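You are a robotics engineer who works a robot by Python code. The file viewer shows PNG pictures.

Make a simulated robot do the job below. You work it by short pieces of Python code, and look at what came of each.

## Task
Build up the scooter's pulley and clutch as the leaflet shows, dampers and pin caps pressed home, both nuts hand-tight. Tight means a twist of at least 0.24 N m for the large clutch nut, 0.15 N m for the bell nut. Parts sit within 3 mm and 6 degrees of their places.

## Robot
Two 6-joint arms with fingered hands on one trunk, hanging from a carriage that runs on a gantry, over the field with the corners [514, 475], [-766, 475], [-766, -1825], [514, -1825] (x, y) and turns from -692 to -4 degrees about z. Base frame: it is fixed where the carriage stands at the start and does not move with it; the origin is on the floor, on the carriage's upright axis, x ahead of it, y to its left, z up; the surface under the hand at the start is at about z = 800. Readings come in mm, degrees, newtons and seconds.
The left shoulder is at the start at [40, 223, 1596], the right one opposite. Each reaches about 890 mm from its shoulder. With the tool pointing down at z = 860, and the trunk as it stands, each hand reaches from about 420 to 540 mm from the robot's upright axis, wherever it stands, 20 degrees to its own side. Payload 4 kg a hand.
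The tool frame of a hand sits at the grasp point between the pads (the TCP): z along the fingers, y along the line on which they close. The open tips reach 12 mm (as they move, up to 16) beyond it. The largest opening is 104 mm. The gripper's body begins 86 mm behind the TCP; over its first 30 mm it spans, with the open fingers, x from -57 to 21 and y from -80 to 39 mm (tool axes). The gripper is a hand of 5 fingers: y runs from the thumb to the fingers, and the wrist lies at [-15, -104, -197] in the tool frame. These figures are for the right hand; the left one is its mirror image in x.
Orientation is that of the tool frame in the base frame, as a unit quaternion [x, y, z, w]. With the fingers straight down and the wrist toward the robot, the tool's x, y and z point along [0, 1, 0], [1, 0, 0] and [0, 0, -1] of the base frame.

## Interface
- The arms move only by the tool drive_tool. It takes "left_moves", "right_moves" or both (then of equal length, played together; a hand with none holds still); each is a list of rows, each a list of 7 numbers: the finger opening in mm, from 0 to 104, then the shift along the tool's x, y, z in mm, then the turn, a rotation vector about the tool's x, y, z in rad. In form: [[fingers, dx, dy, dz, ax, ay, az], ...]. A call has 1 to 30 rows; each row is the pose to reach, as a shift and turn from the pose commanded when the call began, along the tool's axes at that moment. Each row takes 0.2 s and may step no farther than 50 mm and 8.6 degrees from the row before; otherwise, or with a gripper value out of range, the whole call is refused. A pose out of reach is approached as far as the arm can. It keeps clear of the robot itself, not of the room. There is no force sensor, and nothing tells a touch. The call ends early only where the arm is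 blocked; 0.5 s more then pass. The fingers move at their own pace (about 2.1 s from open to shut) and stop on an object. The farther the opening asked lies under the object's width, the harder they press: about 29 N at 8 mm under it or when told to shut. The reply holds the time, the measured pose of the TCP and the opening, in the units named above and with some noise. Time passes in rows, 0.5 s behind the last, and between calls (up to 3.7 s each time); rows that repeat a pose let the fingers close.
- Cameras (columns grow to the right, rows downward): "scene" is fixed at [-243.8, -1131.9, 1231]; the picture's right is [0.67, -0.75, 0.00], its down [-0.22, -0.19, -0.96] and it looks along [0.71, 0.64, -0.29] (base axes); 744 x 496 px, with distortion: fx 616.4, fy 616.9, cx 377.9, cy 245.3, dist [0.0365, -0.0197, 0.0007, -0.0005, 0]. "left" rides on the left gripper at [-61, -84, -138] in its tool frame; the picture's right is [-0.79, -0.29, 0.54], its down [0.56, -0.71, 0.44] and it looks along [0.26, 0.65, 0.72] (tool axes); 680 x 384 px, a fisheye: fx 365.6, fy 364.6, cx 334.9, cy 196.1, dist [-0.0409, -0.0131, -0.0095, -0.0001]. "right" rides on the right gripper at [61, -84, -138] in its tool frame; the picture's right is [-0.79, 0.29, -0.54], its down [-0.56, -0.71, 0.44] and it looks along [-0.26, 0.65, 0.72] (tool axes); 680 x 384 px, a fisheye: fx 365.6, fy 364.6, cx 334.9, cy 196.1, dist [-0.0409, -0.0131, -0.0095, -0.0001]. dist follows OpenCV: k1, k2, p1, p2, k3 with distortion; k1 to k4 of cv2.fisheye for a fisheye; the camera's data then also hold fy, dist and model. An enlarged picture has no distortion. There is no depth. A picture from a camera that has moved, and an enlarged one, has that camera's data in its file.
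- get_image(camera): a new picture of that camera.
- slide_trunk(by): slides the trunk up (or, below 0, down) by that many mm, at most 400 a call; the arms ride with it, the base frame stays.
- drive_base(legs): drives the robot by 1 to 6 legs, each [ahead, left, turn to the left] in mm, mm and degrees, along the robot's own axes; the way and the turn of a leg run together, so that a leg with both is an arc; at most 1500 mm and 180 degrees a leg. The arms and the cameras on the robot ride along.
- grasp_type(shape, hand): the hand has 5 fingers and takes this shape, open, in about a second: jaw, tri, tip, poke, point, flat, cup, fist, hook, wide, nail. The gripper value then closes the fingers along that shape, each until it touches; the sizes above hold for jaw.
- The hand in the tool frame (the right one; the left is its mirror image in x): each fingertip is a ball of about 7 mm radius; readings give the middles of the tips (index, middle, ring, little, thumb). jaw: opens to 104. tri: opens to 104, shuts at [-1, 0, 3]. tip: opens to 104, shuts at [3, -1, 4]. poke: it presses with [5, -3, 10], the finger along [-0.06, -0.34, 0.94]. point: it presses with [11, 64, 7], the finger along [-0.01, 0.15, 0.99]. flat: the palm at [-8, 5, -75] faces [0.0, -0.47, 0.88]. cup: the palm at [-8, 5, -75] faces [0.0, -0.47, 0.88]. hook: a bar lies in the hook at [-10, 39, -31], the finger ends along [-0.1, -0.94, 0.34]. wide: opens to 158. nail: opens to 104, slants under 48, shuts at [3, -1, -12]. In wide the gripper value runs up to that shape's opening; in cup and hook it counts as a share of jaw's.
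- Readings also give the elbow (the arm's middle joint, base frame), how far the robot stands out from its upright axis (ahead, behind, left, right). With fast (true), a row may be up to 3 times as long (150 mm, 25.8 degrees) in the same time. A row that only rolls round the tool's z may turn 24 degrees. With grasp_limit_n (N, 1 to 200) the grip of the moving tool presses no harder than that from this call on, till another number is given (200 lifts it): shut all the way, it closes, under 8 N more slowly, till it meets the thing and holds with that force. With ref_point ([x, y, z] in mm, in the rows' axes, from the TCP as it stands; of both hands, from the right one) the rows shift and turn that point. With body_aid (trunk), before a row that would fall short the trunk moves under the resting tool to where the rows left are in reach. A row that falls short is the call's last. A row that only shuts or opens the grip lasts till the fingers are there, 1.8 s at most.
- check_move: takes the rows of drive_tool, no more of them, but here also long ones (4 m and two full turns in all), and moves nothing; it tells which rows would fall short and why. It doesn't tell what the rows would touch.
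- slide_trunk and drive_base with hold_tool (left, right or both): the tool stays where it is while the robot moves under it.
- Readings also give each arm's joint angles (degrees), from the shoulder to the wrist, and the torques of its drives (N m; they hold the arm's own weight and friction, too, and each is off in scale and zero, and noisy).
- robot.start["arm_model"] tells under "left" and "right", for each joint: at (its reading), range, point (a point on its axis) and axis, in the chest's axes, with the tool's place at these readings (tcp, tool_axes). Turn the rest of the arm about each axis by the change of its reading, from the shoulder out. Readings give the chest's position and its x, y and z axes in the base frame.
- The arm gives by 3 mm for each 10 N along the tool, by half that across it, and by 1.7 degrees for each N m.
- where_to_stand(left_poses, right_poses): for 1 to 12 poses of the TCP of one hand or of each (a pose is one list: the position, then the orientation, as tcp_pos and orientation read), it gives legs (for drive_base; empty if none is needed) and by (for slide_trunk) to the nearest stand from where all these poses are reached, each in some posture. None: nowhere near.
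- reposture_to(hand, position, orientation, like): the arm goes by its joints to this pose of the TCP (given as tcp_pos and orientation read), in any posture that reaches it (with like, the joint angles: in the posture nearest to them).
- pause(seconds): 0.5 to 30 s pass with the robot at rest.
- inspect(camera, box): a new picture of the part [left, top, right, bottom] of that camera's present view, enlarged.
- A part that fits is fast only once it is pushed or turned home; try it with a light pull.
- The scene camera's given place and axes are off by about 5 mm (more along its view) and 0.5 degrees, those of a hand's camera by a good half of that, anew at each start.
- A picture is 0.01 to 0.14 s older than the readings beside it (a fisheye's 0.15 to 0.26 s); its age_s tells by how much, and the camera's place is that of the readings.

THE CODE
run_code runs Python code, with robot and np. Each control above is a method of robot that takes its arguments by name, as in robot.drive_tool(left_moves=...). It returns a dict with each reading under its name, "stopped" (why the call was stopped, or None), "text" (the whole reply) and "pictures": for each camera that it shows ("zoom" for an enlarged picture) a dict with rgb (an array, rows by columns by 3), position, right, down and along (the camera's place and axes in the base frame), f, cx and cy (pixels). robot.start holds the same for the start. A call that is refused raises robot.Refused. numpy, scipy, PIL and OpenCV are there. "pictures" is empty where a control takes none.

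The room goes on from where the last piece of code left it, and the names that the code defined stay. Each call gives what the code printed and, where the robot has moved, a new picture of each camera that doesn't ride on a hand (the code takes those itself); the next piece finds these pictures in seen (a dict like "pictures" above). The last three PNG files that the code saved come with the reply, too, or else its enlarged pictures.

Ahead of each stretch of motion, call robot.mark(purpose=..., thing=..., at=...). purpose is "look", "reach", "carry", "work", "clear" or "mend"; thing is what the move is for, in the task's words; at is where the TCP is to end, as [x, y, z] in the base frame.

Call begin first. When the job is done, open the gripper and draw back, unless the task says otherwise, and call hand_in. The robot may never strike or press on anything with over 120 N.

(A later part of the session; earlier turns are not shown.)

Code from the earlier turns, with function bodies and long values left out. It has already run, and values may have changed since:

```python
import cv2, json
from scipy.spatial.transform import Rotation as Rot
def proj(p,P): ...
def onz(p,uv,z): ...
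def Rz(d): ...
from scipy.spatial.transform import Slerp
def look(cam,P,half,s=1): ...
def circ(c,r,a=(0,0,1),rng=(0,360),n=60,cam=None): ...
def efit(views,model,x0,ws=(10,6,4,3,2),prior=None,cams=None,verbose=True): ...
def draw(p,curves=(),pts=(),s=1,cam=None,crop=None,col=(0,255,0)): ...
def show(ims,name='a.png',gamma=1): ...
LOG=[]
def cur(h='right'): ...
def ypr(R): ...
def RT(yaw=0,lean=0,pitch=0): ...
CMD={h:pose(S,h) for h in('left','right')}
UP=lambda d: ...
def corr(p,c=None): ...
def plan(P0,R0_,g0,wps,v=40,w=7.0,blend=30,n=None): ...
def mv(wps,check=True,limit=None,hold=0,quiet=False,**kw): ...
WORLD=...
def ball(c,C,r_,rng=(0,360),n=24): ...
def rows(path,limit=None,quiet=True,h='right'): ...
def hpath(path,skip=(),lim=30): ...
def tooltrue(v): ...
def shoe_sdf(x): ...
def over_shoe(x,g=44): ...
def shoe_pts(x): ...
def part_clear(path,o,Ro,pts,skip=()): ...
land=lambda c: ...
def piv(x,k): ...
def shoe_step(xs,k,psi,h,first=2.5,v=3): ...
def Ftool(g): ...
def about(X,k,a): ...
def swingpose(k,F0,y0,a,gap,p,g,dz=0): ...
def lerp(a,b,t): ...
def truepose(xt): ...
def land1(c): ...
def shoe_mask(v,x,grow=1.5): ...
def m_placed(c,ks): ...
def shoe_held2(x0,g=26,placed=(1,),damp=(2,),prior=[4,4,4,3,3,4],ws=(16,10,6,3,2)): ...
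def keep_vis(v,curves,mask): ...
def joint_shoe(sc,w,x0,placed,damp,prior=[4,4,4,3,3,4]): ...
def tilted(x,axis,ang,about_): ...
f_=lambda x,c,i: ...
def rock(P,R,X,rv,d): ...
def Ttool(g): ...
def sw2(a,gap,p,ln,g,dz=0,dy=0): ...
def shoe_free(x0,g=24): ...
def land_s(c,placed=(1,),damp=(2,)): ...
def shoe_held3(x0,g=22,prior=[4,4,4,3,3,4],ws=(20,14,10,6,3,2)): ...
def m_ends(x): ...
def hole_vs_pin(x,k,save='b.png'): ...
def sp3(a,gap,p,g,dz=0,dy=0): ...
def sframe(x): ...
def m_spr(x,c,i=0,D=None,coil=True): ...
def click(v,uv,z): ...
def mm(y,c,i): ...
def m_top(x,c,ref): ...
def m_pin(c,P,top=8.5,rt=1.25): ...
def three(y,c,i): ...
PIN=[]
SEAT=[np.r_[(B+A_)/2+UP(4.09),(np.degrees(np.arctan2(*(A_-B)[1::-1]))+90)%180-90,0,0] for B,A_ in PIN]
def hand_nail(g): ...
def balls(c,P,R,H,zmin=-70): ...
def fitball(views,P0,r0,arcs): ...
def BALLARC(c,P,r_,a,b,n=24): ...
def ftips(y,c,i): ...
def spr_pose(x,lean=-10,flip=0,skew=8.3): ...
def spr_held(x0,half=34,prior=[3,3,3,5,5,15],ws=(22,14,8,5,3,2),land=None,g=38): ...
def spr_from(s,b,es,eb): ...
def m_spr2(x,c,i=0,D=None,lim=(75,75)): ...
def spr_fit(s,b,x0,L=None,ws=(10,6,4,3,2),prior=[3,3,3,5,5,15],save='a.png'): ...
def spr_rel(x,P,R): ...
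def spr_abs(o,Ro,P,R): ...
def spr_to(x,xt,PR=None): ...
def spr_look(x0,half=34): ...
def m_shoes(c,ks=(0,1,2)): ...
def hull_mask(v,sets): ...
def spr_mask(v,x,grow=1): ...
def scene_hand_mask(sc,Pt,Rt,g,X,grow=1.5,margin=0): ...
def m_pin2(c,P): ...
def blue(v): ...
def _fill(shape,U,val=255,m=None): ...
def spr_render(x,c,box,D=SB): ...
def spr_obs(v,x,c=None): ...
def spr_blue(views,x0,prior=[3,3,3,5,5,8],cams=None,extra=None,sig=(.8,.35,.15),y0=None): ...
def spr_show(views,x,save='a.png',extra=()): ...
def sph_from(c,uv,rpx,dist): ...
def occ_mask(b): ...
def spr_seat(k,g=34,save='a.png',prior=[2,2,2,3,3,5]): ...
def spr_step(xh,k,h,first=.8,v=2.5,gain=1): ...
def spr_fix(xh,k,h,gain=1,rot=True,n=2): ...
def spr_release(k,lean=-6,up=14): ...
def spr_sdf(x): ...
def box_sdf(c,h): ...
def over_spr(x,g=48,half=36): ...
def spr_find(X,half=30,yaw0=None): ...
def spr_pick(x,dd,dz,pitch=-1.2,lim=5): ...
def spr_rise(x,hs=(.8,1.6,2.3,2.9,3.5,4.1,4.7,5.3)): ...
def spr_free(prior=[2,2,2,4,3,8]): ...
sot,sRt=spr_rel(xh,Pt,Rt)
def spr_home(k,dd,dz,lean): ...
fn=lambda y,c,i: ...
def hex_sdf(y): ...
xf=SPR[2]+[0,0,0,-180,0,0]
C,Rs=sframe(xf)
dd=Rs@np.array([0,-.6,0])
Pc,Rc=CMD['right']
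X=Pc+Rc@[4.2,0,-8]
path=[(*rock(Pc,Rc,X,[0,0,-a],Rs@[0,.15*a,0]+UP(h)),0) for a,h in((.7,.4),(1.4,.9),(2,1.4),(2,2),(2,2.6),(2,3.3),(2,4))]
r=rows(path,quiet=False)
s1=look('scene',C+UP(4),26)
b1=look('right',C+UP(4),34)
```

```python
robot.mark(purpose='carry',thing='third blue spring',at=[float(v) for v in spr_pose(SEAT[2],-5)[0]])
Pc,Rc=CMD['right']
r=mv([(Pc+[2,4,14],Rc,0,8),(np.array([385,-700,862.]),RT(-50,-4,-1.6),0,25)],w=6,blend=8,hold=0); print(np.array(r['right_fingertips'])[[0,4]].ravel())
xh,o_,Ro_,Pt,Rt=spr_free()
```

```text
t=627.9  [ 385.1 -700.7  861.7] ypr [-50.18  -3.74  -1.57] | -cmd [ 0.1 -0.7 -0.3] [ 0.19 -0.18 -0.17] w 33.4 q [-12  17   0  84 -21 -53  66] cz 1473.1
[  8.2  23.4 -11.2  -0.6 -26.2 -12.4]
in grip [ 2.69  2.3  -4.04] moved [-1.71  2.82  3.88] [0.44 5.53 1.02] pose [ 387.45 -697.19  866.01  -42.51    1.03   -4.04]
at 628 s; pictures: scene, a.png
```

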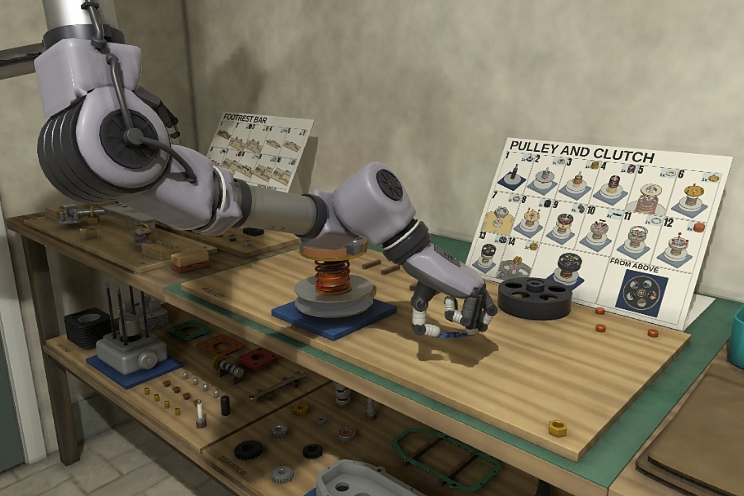

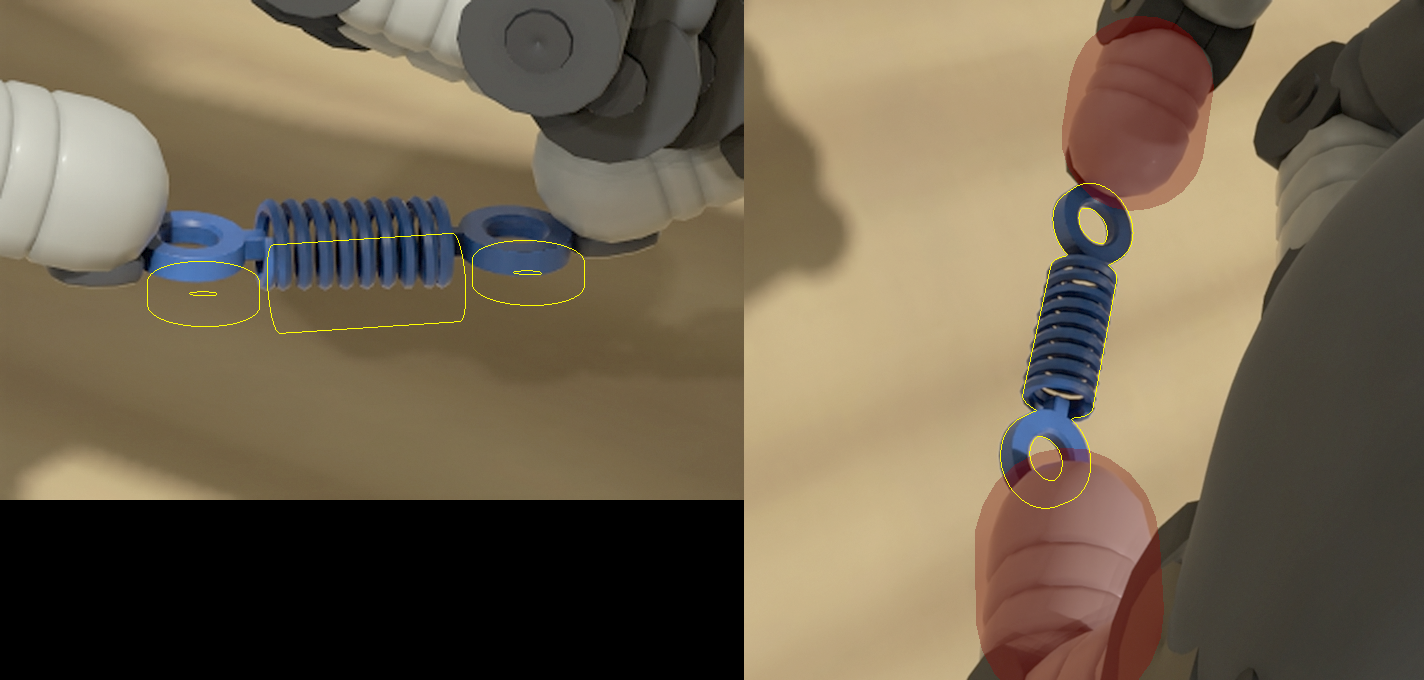

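```python
P,R=cur(); X=P+R@sot; s=look('scene',X,23); b=look('right',X,36); b['vp']=np.zeros(6); Pt,Rt=tooltrue(b); xg=spr_abs(sot,sRt,Pt,Rt); b['mask']=occ_mask(b)
s['mask']=hull_mask(s,[[ball(corr(s),X+sframe(xg)[1][:,0]*sg*25.5+UP(5.5),9.2)] for sg in(-1,1)])
xh=spr_blue([s,b],xg,sig=(2,1,.5,.2)); spr_show([s,b],xh,'c.png'); o,Ro=spr_rel(xh,Pt,Rt); print(xh,o,o-sot); sot,sRt=o,Ro; so,sR=spr_rel(xh-np.r_[Pt-CMD['right'][0],0,0,0],*CMD['right'])
Pq,Rq=spr_to(spr_abs(so,sR,*CMD['right']),SEAT[2]+[1.5,-.5,12,0,0,0]); print(Pq,ypr(Rq)); Pc,Rc=CMD['right']; sl=Slerp([0,1],Rot.from_matrix([Rc,Rq]))
print(hpath([(Pq+UP(-10),Rq,33)],lim=9))
wps=[(np.array([372,-540,965.]),sl(.6).as_matrix(),0,30),(np.array([378,-455,985.]),sl(.92).as_matrix(),0,25),(Pq+[-3,0,18],Rq,0,16),(Pq+UP(7),Rq,0,5),(Pq,Rq,0,3)]
path=plan(Pc,Rc,0,wps,w=6,blend=25); c_=hpath([(P,R,34) for P,R,g in path],skip=('board','mat')); print(len(path),c_)
print('spring clearance',min(min(f((P+R@so+R@sR[:,0]*s_)[None])[0] for f in WORLD.values() for s_ in(-15,0,15)) for P,R,g in path)-5)
```

```text
[ 387.74 -694.79  869.15  -43.94   -1.32   -0.99] [ 4.24  0.72 -7.32] [-0.16  1.23  0.6 ]
[ 400.05 -419.06  955.65] [37.3  -2.87 -2.81]
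{'spindle': 1.4, 's0': 1.8, 's2': 1.4}
23 {'thread': 27.8, 'spindle': 7.4, 'plate': 14.8, 'cnut': 25.0, 'dp0': 20.3, 'pins': 14.8, 'dp2': 19.9, 's0': 8.5, 's2': 8.6, 'b1': 26.3, 'b0': 22.9}
spring clearance 2.4900000000000313
at 628 s; pictures: c.png
```

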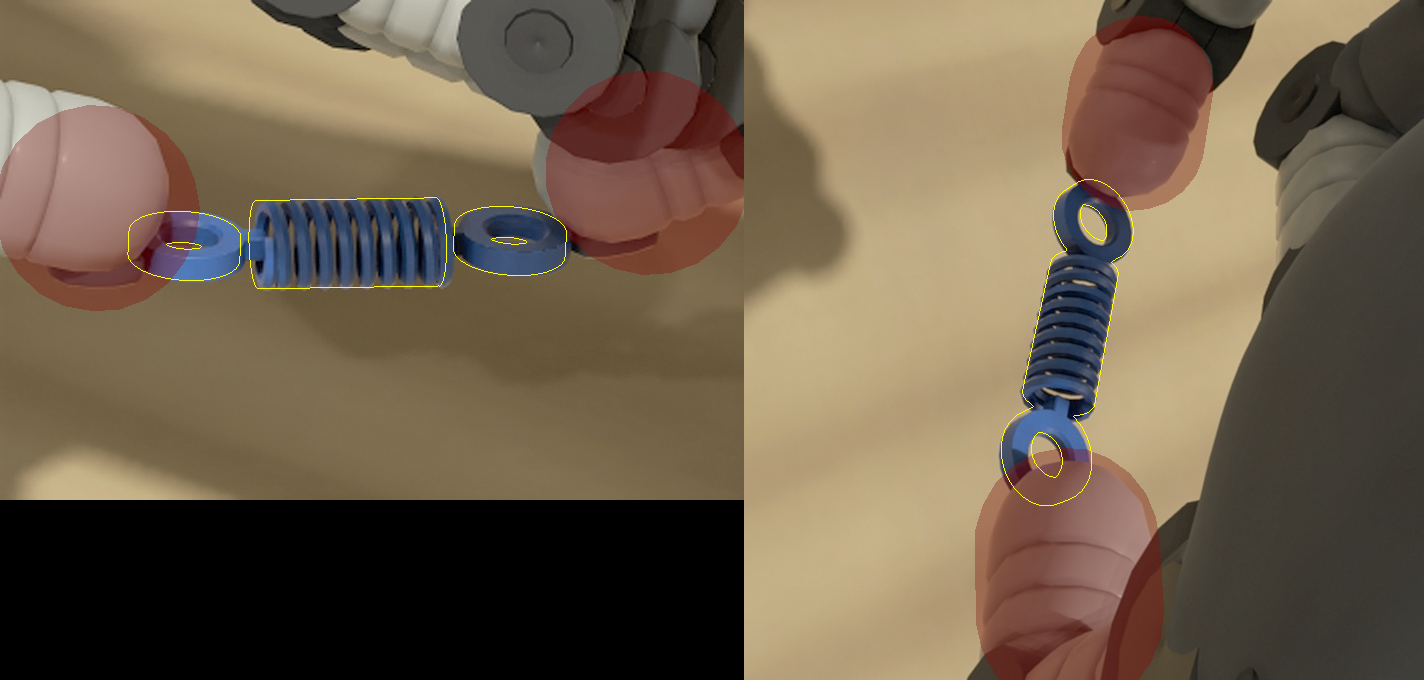

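```python
Pq,Rq=spr_to(spr_abs(so,sR,*CMD['right']),SEAT[2]+[1.5,-.5,12,0,0,-2]); sl=Slerp([0,1],Rot.from_matrix([Rc,Rq]))
wps=[(np.array([372,-540,965.]),sl(.6).as_matrix(),0,30),(np.array([378,-455,985.]),sl(.92).as_matrix(),0,25),(Pq+[-3,0,18],Rq,0,16),(Pq+UP(7),Rq,0,5),(Pq,Rq,0,3)]
r=mv(wps,w=6,blend=25,hold=1); print(np.array(r['right_fingertips'])[[0,4]].ravel()); xh,s_,b_=spr_seat(2); show([s_,b_],'b.png',.6)
```

```text
t=632.8  [ 401.7 -420.3  955. ] ypr [37.21 -4.98 -3.11] | -cmd [ 1.48 -1.06 -0.81] [-0.04 -0.15 -0.2 ] w 33.4 q [-16  -5   0 118  18 -69 -43] cz 1473.1
[  8.2  23.4 -11.2  -0.6 -26.2 -12.4]
fit [ 0.   -0.    0.01  0.   -0.67 -0.06  2.26] ['63% in, med 0.42']
fit [ 0.    0.    0.01  0.   -0.9   0.22  2.36] ['66% in, med 0.37']
true-cmd [ 0.44 -1.51 -0.45]
moved in grip [-0.43  0.3   1.52] [-1.1  -1.37 -0.36]
thumb eye (along, across, bottom over pin top) [-0.02 -3.46  4.05]
index eye (along, across, bottom over pin top) [ 0.71 -3.38  4.78]
rise 1.4 roll -4.0
at 633 s; pictures: scene, a.png, b.png
```

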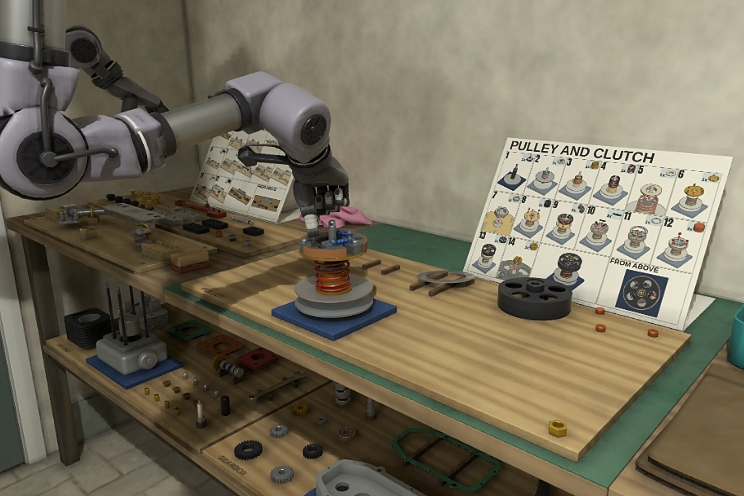

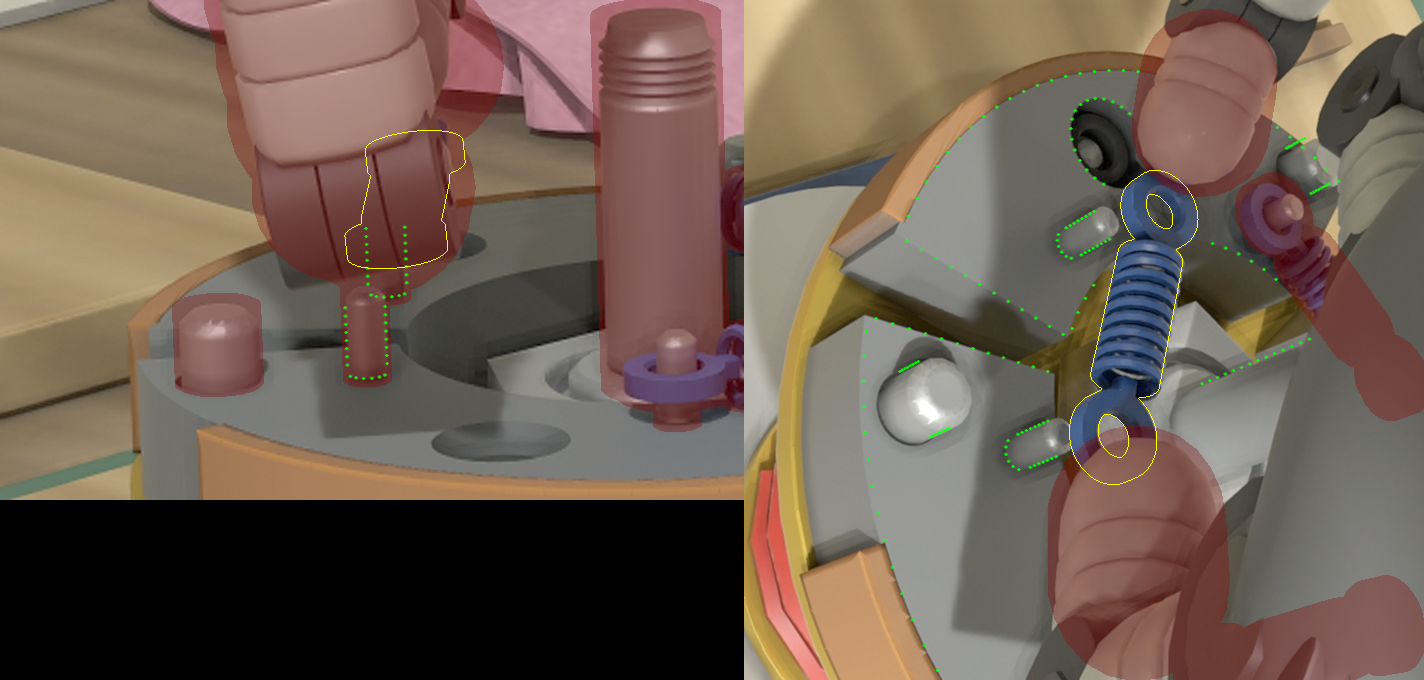

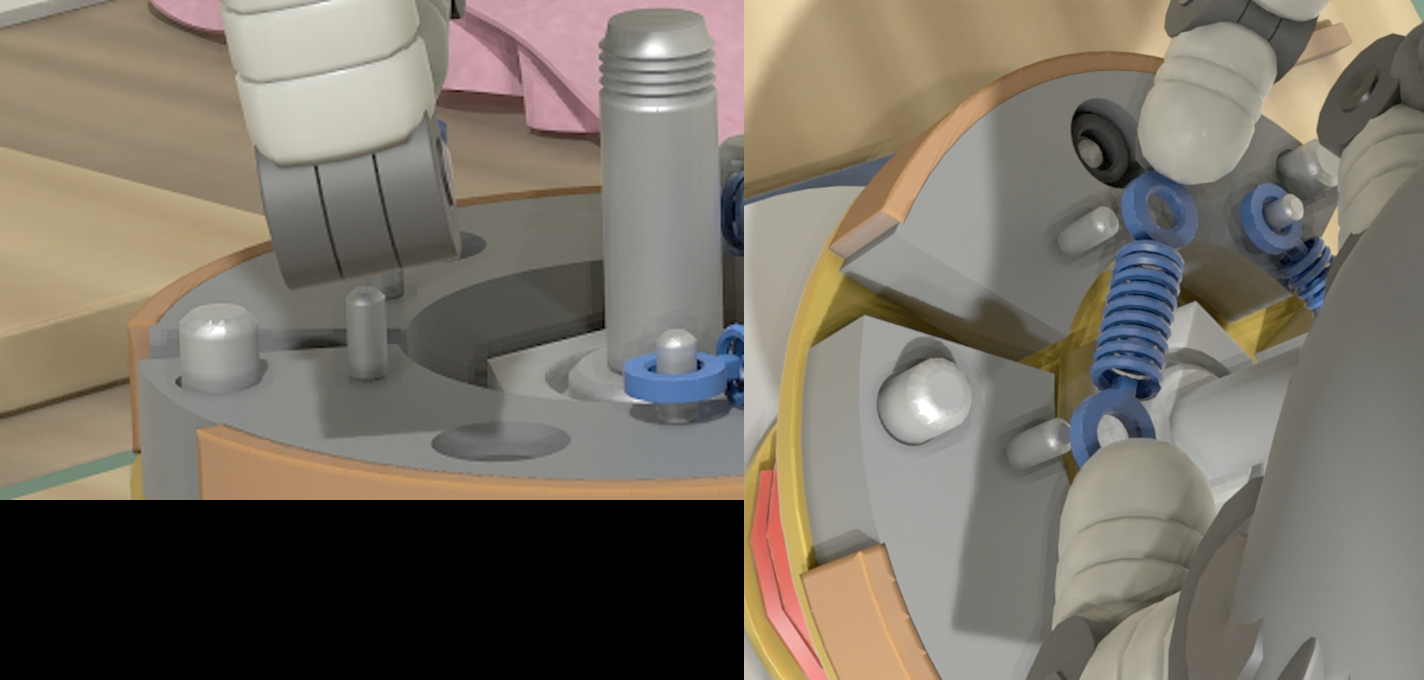

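```python
c0=corr(s_); Xs=onz(c0,(443,132),963); z_=look('scene',Xs,10); B=blue(z_); ys,xs_=np.nonzero(B>.5); cz=corr(z_); u0=proj(cz,Xs)[0]; m=np.hypot(xs_-u0[0],ys-u0[1])<40; print(u0,xs_[m].min(),xs_[m].max(),ys[m].min(),ys[m].max())
Pt,Rt=tooltrue(b_); cb=corr(b_); d=xh[:3]-cb['position']; d/=np.linalg.norm(d); ims=[]
for t in(0,-1.5,-2.5,-3.5):
    x=xh.copy(); x[:3]+=d*t; Hh,Ww=z_['rgb'].shape[:2]; mk=(spr_render(x,cz,np.array([0,0,Ww,Hh]))>.5).astype(np.uint8); im=z_['rgb'].copy(); cv2.drawContours(im,cv2.findContours(mk,cv2.RETR_LIST,cv2.CHAIN_APPROX_NONE)[0],-1,(255,255,0),1)
    ims.append(cv2.resize(im[int(u0[1])-70:int(u0[1])+70,int(u0[0])-60:int(u0[0])+50],None,fx=3.3,fy=3.3,interpolation=cv2.INTER_CUBIC)); print(t,spr_rel(x,Pt,Rt)[0],Rz(SEAT[2][3]).T@(x[:3]-SEAT[2][:3]))
show(ims,'a.png',.7)
```

```text
[371.8 250.7] 368 373 240 252
0 [ 3.82  1.02 -5.8 ] [ 0.31 -3.33 10.06]
-1.5 [ 4.35  0.26 -6.99] [-0.43 -2.61 11.14]
-2.5 [ 4.7  -0.24 -7.78] [-0.92 -2.13 11.87]
-3.5 [ 5.06 -0.74 -8.57] [-1.41 -1.65 12.59]
at 633 s; pictures: a.png
```

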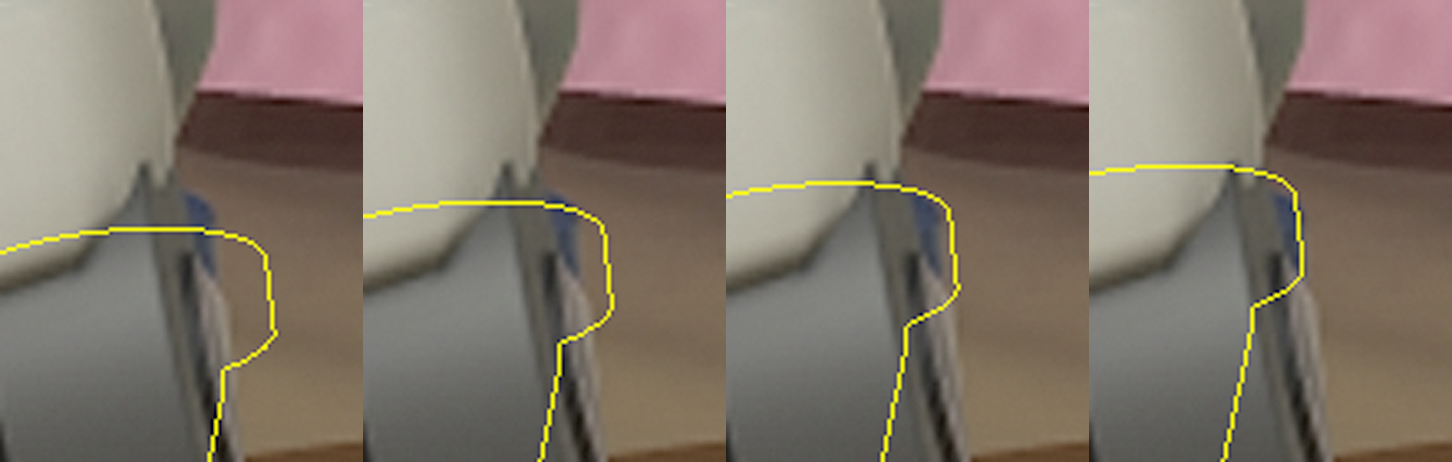

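```python
bb_=dict(b_); bb_['mask']=b_['mask']|spr_mask(b_,xh,.3)
for j,p in enumerate(PIN[2]):
    f=lambda y,c,i:m_pin(c,p+np.r_[y,0])+[circ(p+np.r_[y,7.6],2.0,rng=(130,230),cam=c,n=8)]
    y=efit([bb_],f,[0,0],prior=[.5,.5],ws=(5,3,2)); print(j,Rz(SEAT[2][3])[:2,:2].T@y)
def spr_seat2(k=2):
    x,s,b=spr_seat(k,save='c.png'); Pt,Rt=tooltrue(b); cb=corr(b); d=x[:3]-cb['position']; d/=np.linalg.norm(d)
    t1=(-8.1-spr_rel(x,Pt,Rt)[0][2])/(Rt.T@d)[2]; C,R=sframe(x); E=C+d*t1+R[:,0]*15; cs=corr(s); rt=cs['right']; Xs=E+rt*5.05
    z=look('scene',Xs,10); cz=corr(z); B=blue(z); u0=proj(cz,Xs)[0]; sub=B[int(u0[1])-16:int(u0[1])+10,int(u0[0])-22:int(u0[0])+16]; ys,xs_=np.nonzero(sub>.5); t2=np.nan
    if len(xs_)>8: du=xs_.max()+.9+int(u0[0])-22-u0[0]; t2=t1+du/(proj(cz,Xs+d)[0][0]-u0[0])
    print('depth by grip',round(t1,2),'by sliver',round(t2,2)); t=t1 if np.isnan(t2) else (t1+t2)/2; x=x.copy(); x[:3]+=d*t
    C,R=sframe(x); P2=sorted(PIN[k],key=lambda p:p@R[:,0]); Rs=Rz(SEAT[k][3])
    for sg,p in zip((-1,1),P2): print('=> thumb eye' if sg<0 else '=> index eye',Rs.T@(C+R[:,0]*15*sg-R[:,2]*1.24-p-UP(8.5)))
    show([s,b],'b.png',.6); return x,s,b
xh,s_,b_=spr_seat2()
```

```text
fit [0.38 0.12] ['83% in, med 0.23']
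0 [ 0.35 -0.17]
fit [ 0.2 -0. ] ['70% in, med 0.16']
1 [ 0.15 -0.14]
fit [ 0.    0.    0.    0.01 -0.59  0.19  2.36] ['63% in, med 0.51']
fit [ 0.    0.    0.01  0.01 -0.82  0.47  2.43] ['64% in, med 0.34']
true-cmd [ 0.51 -1.51 -0.55]
moved in grip [-0.5   0.4   1.69] [-1.23 -1.47 -0.41]
thumb eye (along, across, bottom over pin top) [ 0.12 -3.64  3.75]
index eye (along, across, bottom over pin top) [ 0.86 -3.52  4.56]
rise 1.6 roll -4.1
depth by grip -3.13 by sliver -3.73
=> thumb eye [-1.57 -2.    6.23]
=> index eye [-0.84 -1.87  7.05]
at 633 s; pictures: c.png, b.png
```

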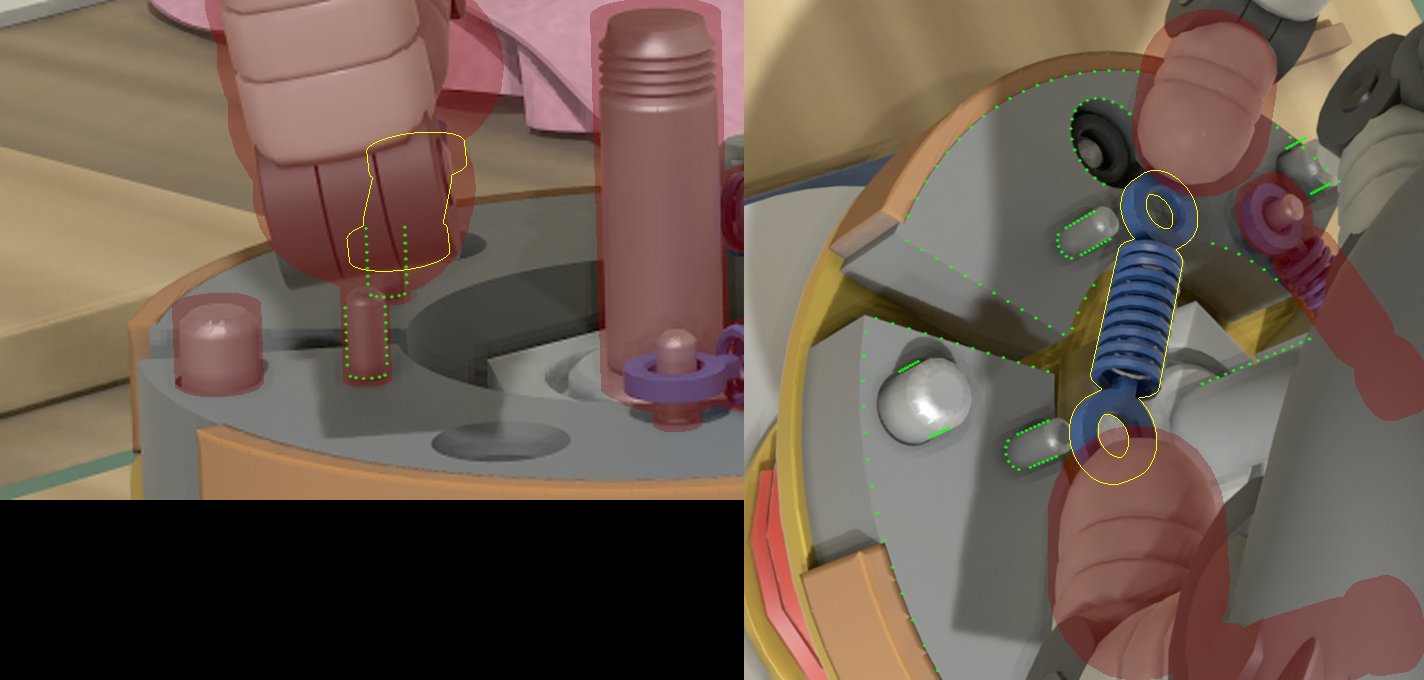

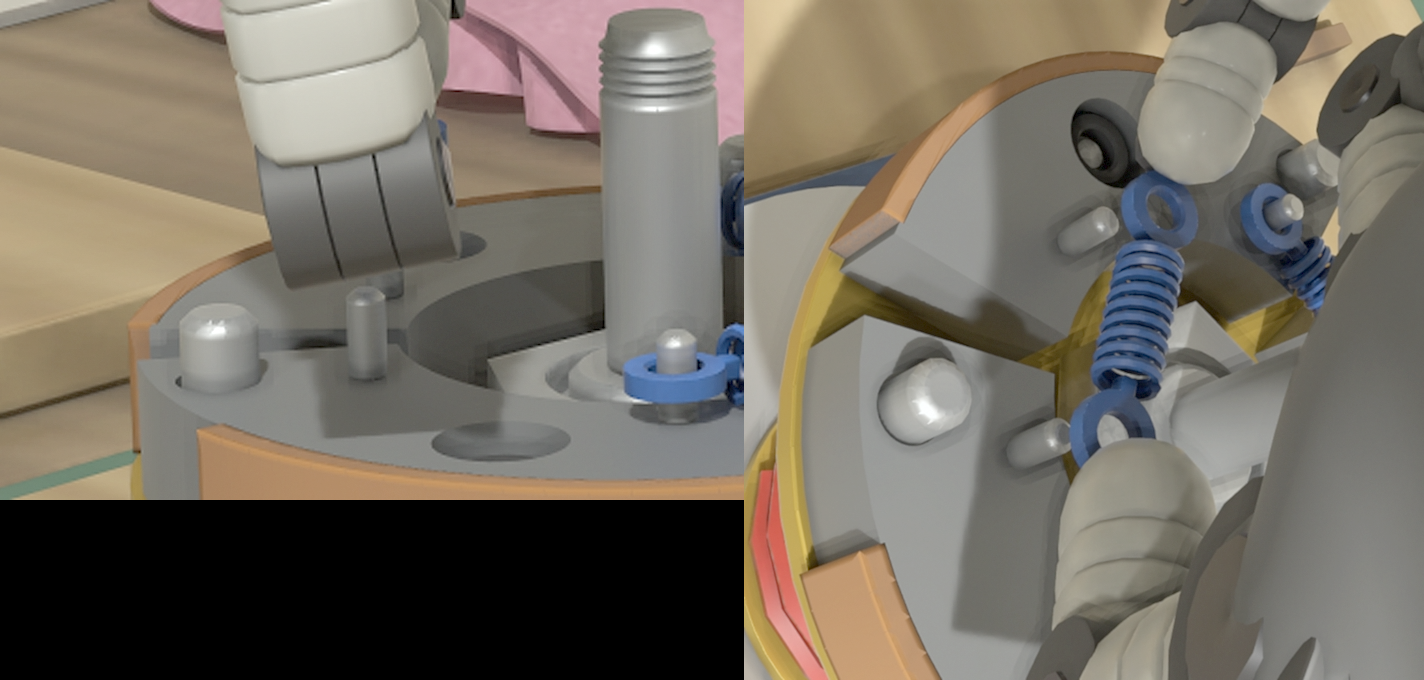

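```python
Rs=Rz(SEAT[2][3]); PIN[2][0]=PIN[2][0]+Rs@[.3,-.1,0]; PIN[2][1]=PIN[2][1]+Rs@[.15,-.1,0]; SEAT[2][:2]=((PIN[2][0]+PIN[2][1])/2)[:2]
Pt,Rt=tooltrue(b_); x_=xh.copy(); x_[4]=0; sot,sRt=spr_rel(x_,Pt,Rt); sot[2]=-8.1
Pc,Rc=CMD['right']; dd=Rs@np.array([1.4,1.8,0])*.92
r=rows([(Pc+dd*.55+UP(-.8),Rc,0),(Pc+dd+UP(-2),Rc,0),(Pc+dd+UP(-3.4),Rc,0),(Pc+dd+UP(-4.4),Rc,0)],quiet=False); xh,s_,b_=spr_seat2()
```

```text
t=633.9  [ 400.5 -417.2  951.2] ypr [37.21 -4.98 -3.11] | -cmd [ 0.49 -0.05 -0.21] [-0.04 -0.15 -0.2 ] w 33.4 q [-16  -6   0 118  17 -68 -44] cz 1473.1
fit [ 0.    0.    0.01  0.01 -0.51  0.09  0.8 ] ['74% in, med 0.38']
fit [ 0.    0.01  0.01  0.01 -0.8   0.47  0.91] ['74% in, med 0.39']
true-cmd [ 0.64 -0.9  -0.75]
moved in grip [-0.49  0.79  0.95] [-0.35  1.41  0.83]
thumb eye (along, across, bottom over pin top) [ 0.82 -0.35  0.73]
index eye (along, across, bottom over pin top) [ 1.41 -0.6   1.16]
rise 0.8 roll -2.8
depth by grip -1.2 by sliver -2.95
=> thumb eye [-0.21  0.65  2.23]
=> index eye [0.38 0.4  2.65]
at 634 s; pictures: scene, c.png, b.png
```

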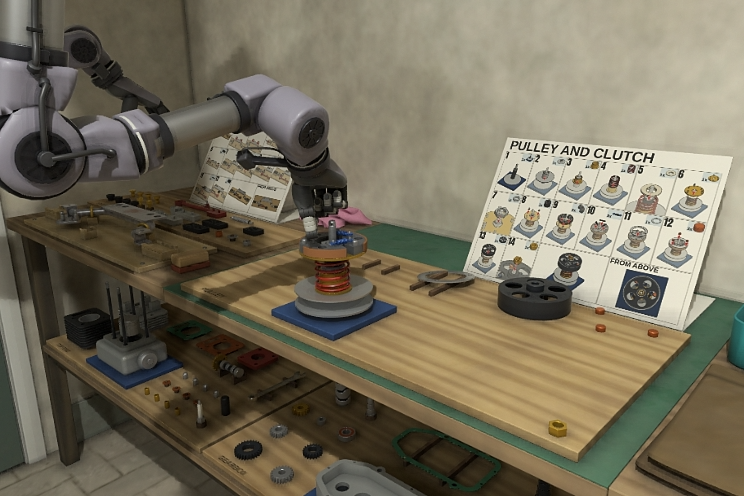

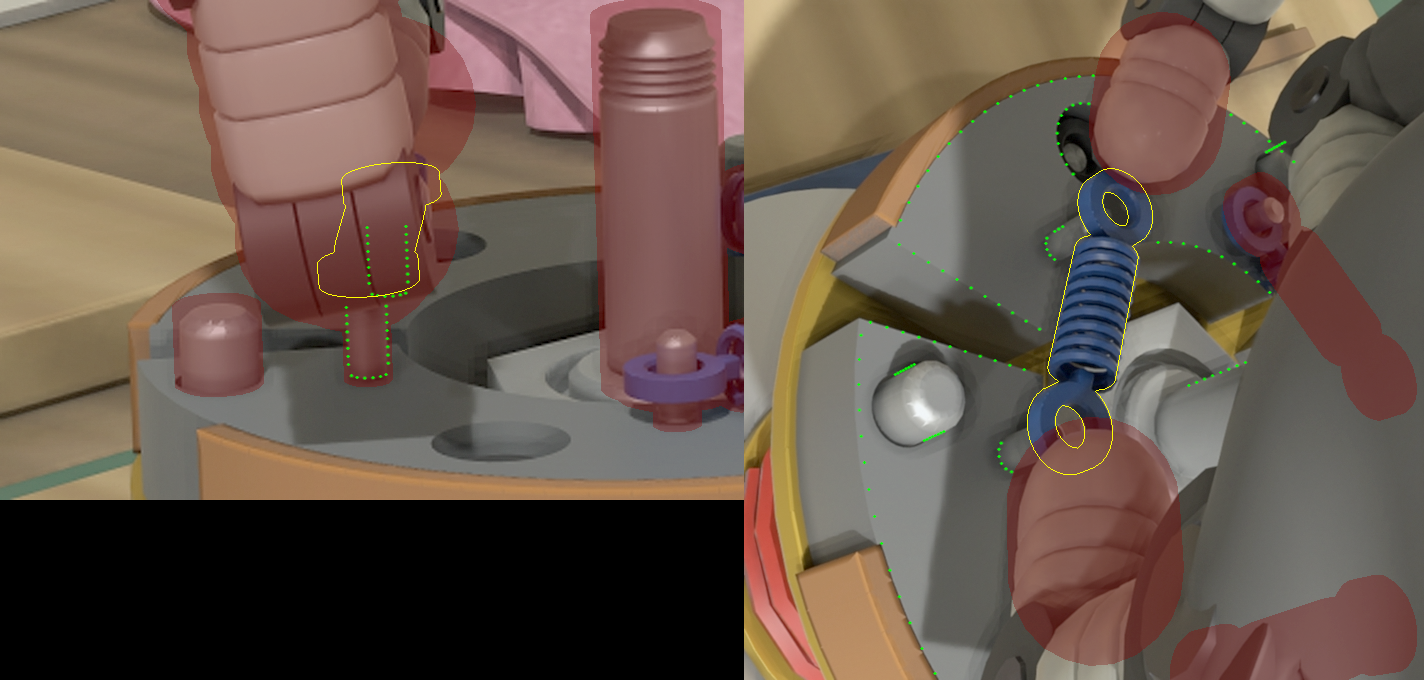

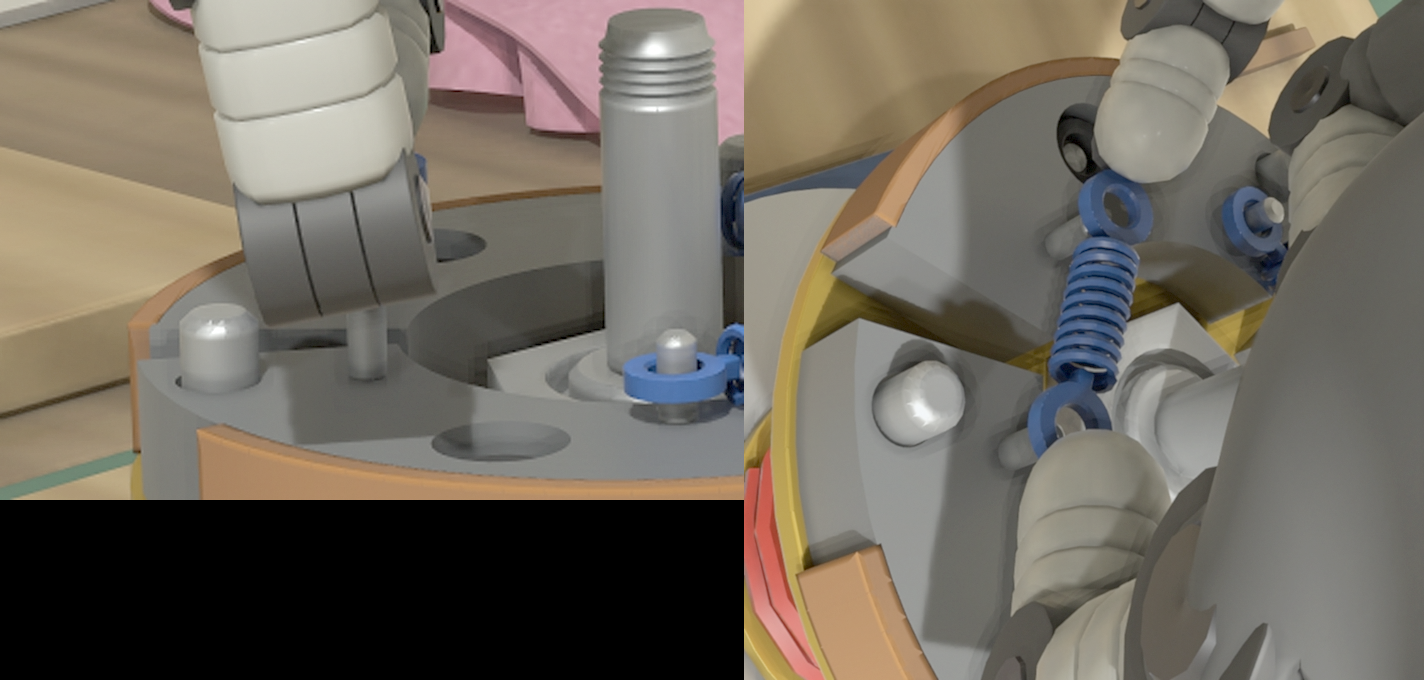

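```python
Pc,Rc=CMD['right']; dd=Rs@np.array([0,-.55,0])
r=rows([(Pc+dd+UP(-.8),Rc,0),(Pc+dd+UP(-2),Rc,0),(Pc+dd+UP(-3),Rc,0),(Pc+dd+UP(-3.9),Rc,0)],quiet=False); print(r['right_joint torques'],LOG[-2]['right_joint torques']); xh,s_,b_=spr_seat2()
z=look('right',SEAT[2][:3]+UP(5),22); show(z,'a.png',.6)
```

```text
t=635.0  [ 399.4 -417.3  948. ] ypr [37.21 -4.98 -3.11] | -cmd [-0.99  0.25  0.49] [-0.04 -0.15 -0.2 ] w 33.4 q [-16  -5   0 117  18 -68 -44] cz 1473.1
[5.34, 0.23, 0.12, 7.68, -0.4, 0.63, -0.12] [5.19, 0.05, -0.02, 7.95, -0.37, 0.61, -0.11]
fit [ 0.    0.    0.01  0.01  0.   -0.2   2.38] ['64% in, med 0.45']
fit [ 0.    0.    0.01  0.01 -0.14  0.15  2.57] ['66% in, med 0.36']
true-cmd [ 0.81 -1.4   0.08]
moved in grip [-0.47  0.73  0.84] [-0.14  2.55  0.85]
thumb eye (along, across, bottom over pin top) [ 0.56 -1.31 -2.16]
index eye (along, across, bottom over pin top) [ 1.15 -1.59 -1.86]
rise 0.6 roll -1.4
depth by grip -1.06 by sliver -3.2
=> thumb eye [-0.5  -0.29 -0.62]
=> index eye [ 0.09 -0.57 -0.32]
at 635 s; pictures: scene, c.png, b.png, a.png
```

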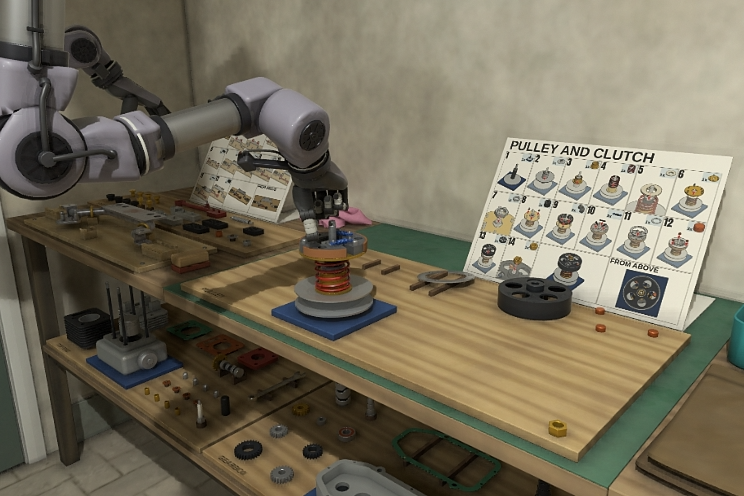

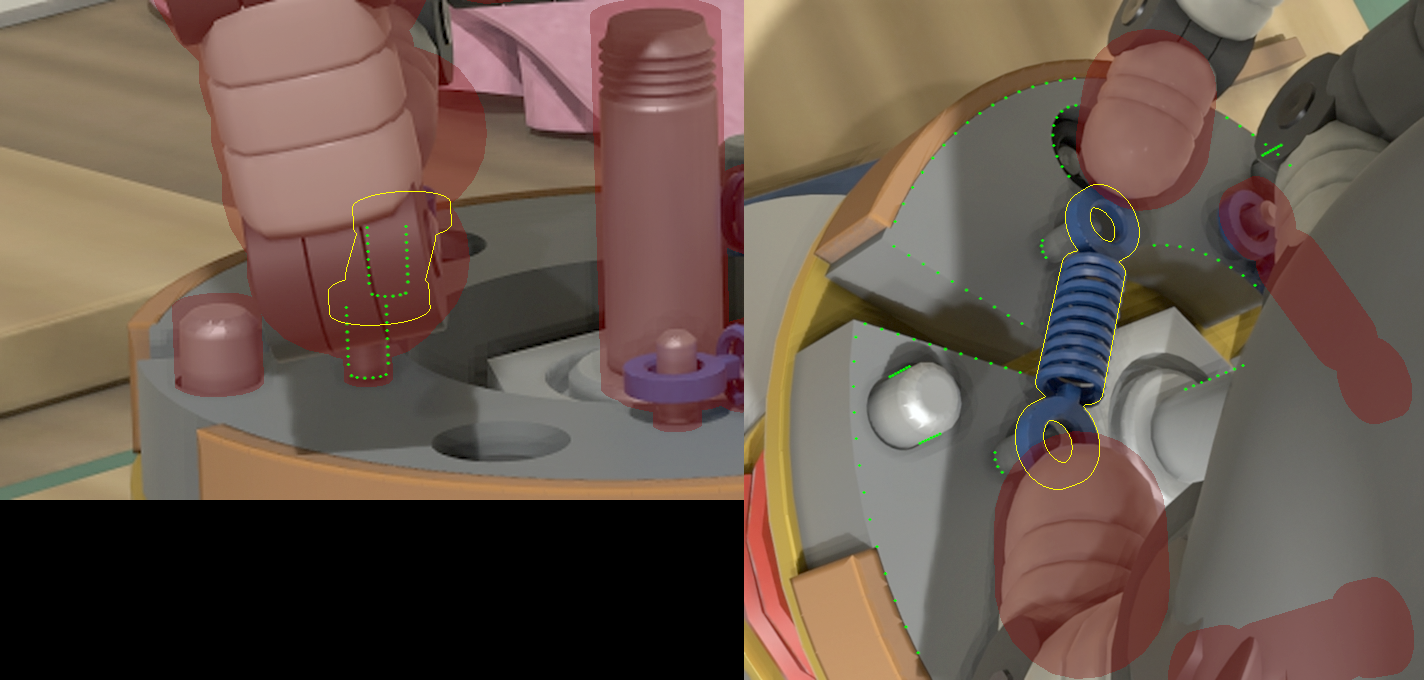

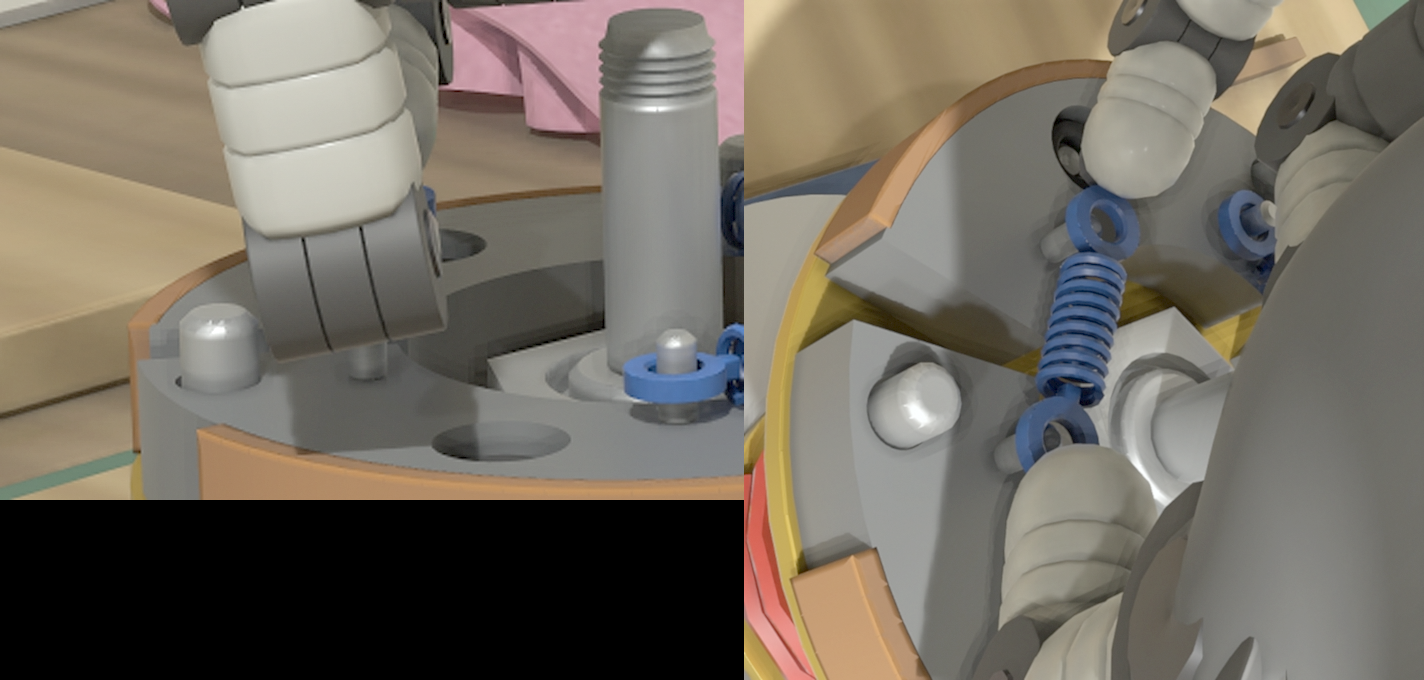

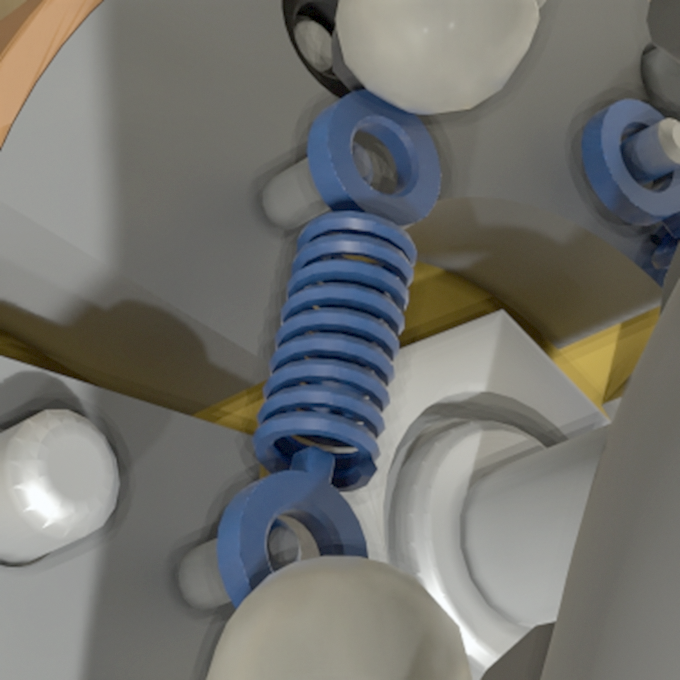

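```python
Pc,Rc=CMD['right']; dd=Rs@np.array([.15,.25,0])
r=rows([(Pc+dd+UP(-.4),Rc,0),(Pc+dd+UP(-1.2),Rc,0),(Pc+dd+UP(-2),Rc,0)],quiet=False); print(r['right_joint torques']); xh,s_,b_=spr_seat2()
z=look('right',SEAT[2][:3]+UP(5),22); show(z,'a.png',.6)
```

```text
t=636.1  [ 400.4 -419.1  946.5] ypr [37.21 -4.98 -3.11] | -cmd [ 0.07 -1.84  0.99] [-0.04 -0.15 -0.2 ] w 33.4 q [-16  -5   0 117  18 -67 -44] cz 1473.1
[5.52, -0.32, 0.07, 8.24, -0.44, 0.44, -0.11]
fit [ 0.   -0.    0.01  0.01  0.9  -0.65  0.94] ['62% in, med 0.44']
fit [ 0.   -0.    0.    0.01  1.1  -0.57  0.96] ['61% in, med 0.44']
true-cmd [ 0.43 -1.07 -0.35]
moved in grip [-0.32  0.24  0.4 ] [-0.15  3.54  0.69]
thumb eye (along, across, bottom over pin top) [ 0.18 -0.35 -4.18]
index eye (along, across, bottom over pin top) [ 0.77 -0.53 -3.9 ]
rise 0.5 roll -0.4
depth by grip -0.51 by sliver -1.99
=> thumb eye [-0.44  0.25 -3.28]
=> index eye [ 0.16  0.07 -2.99]
at 636 s; pictures: scene, c.png, b.png, a.png
```

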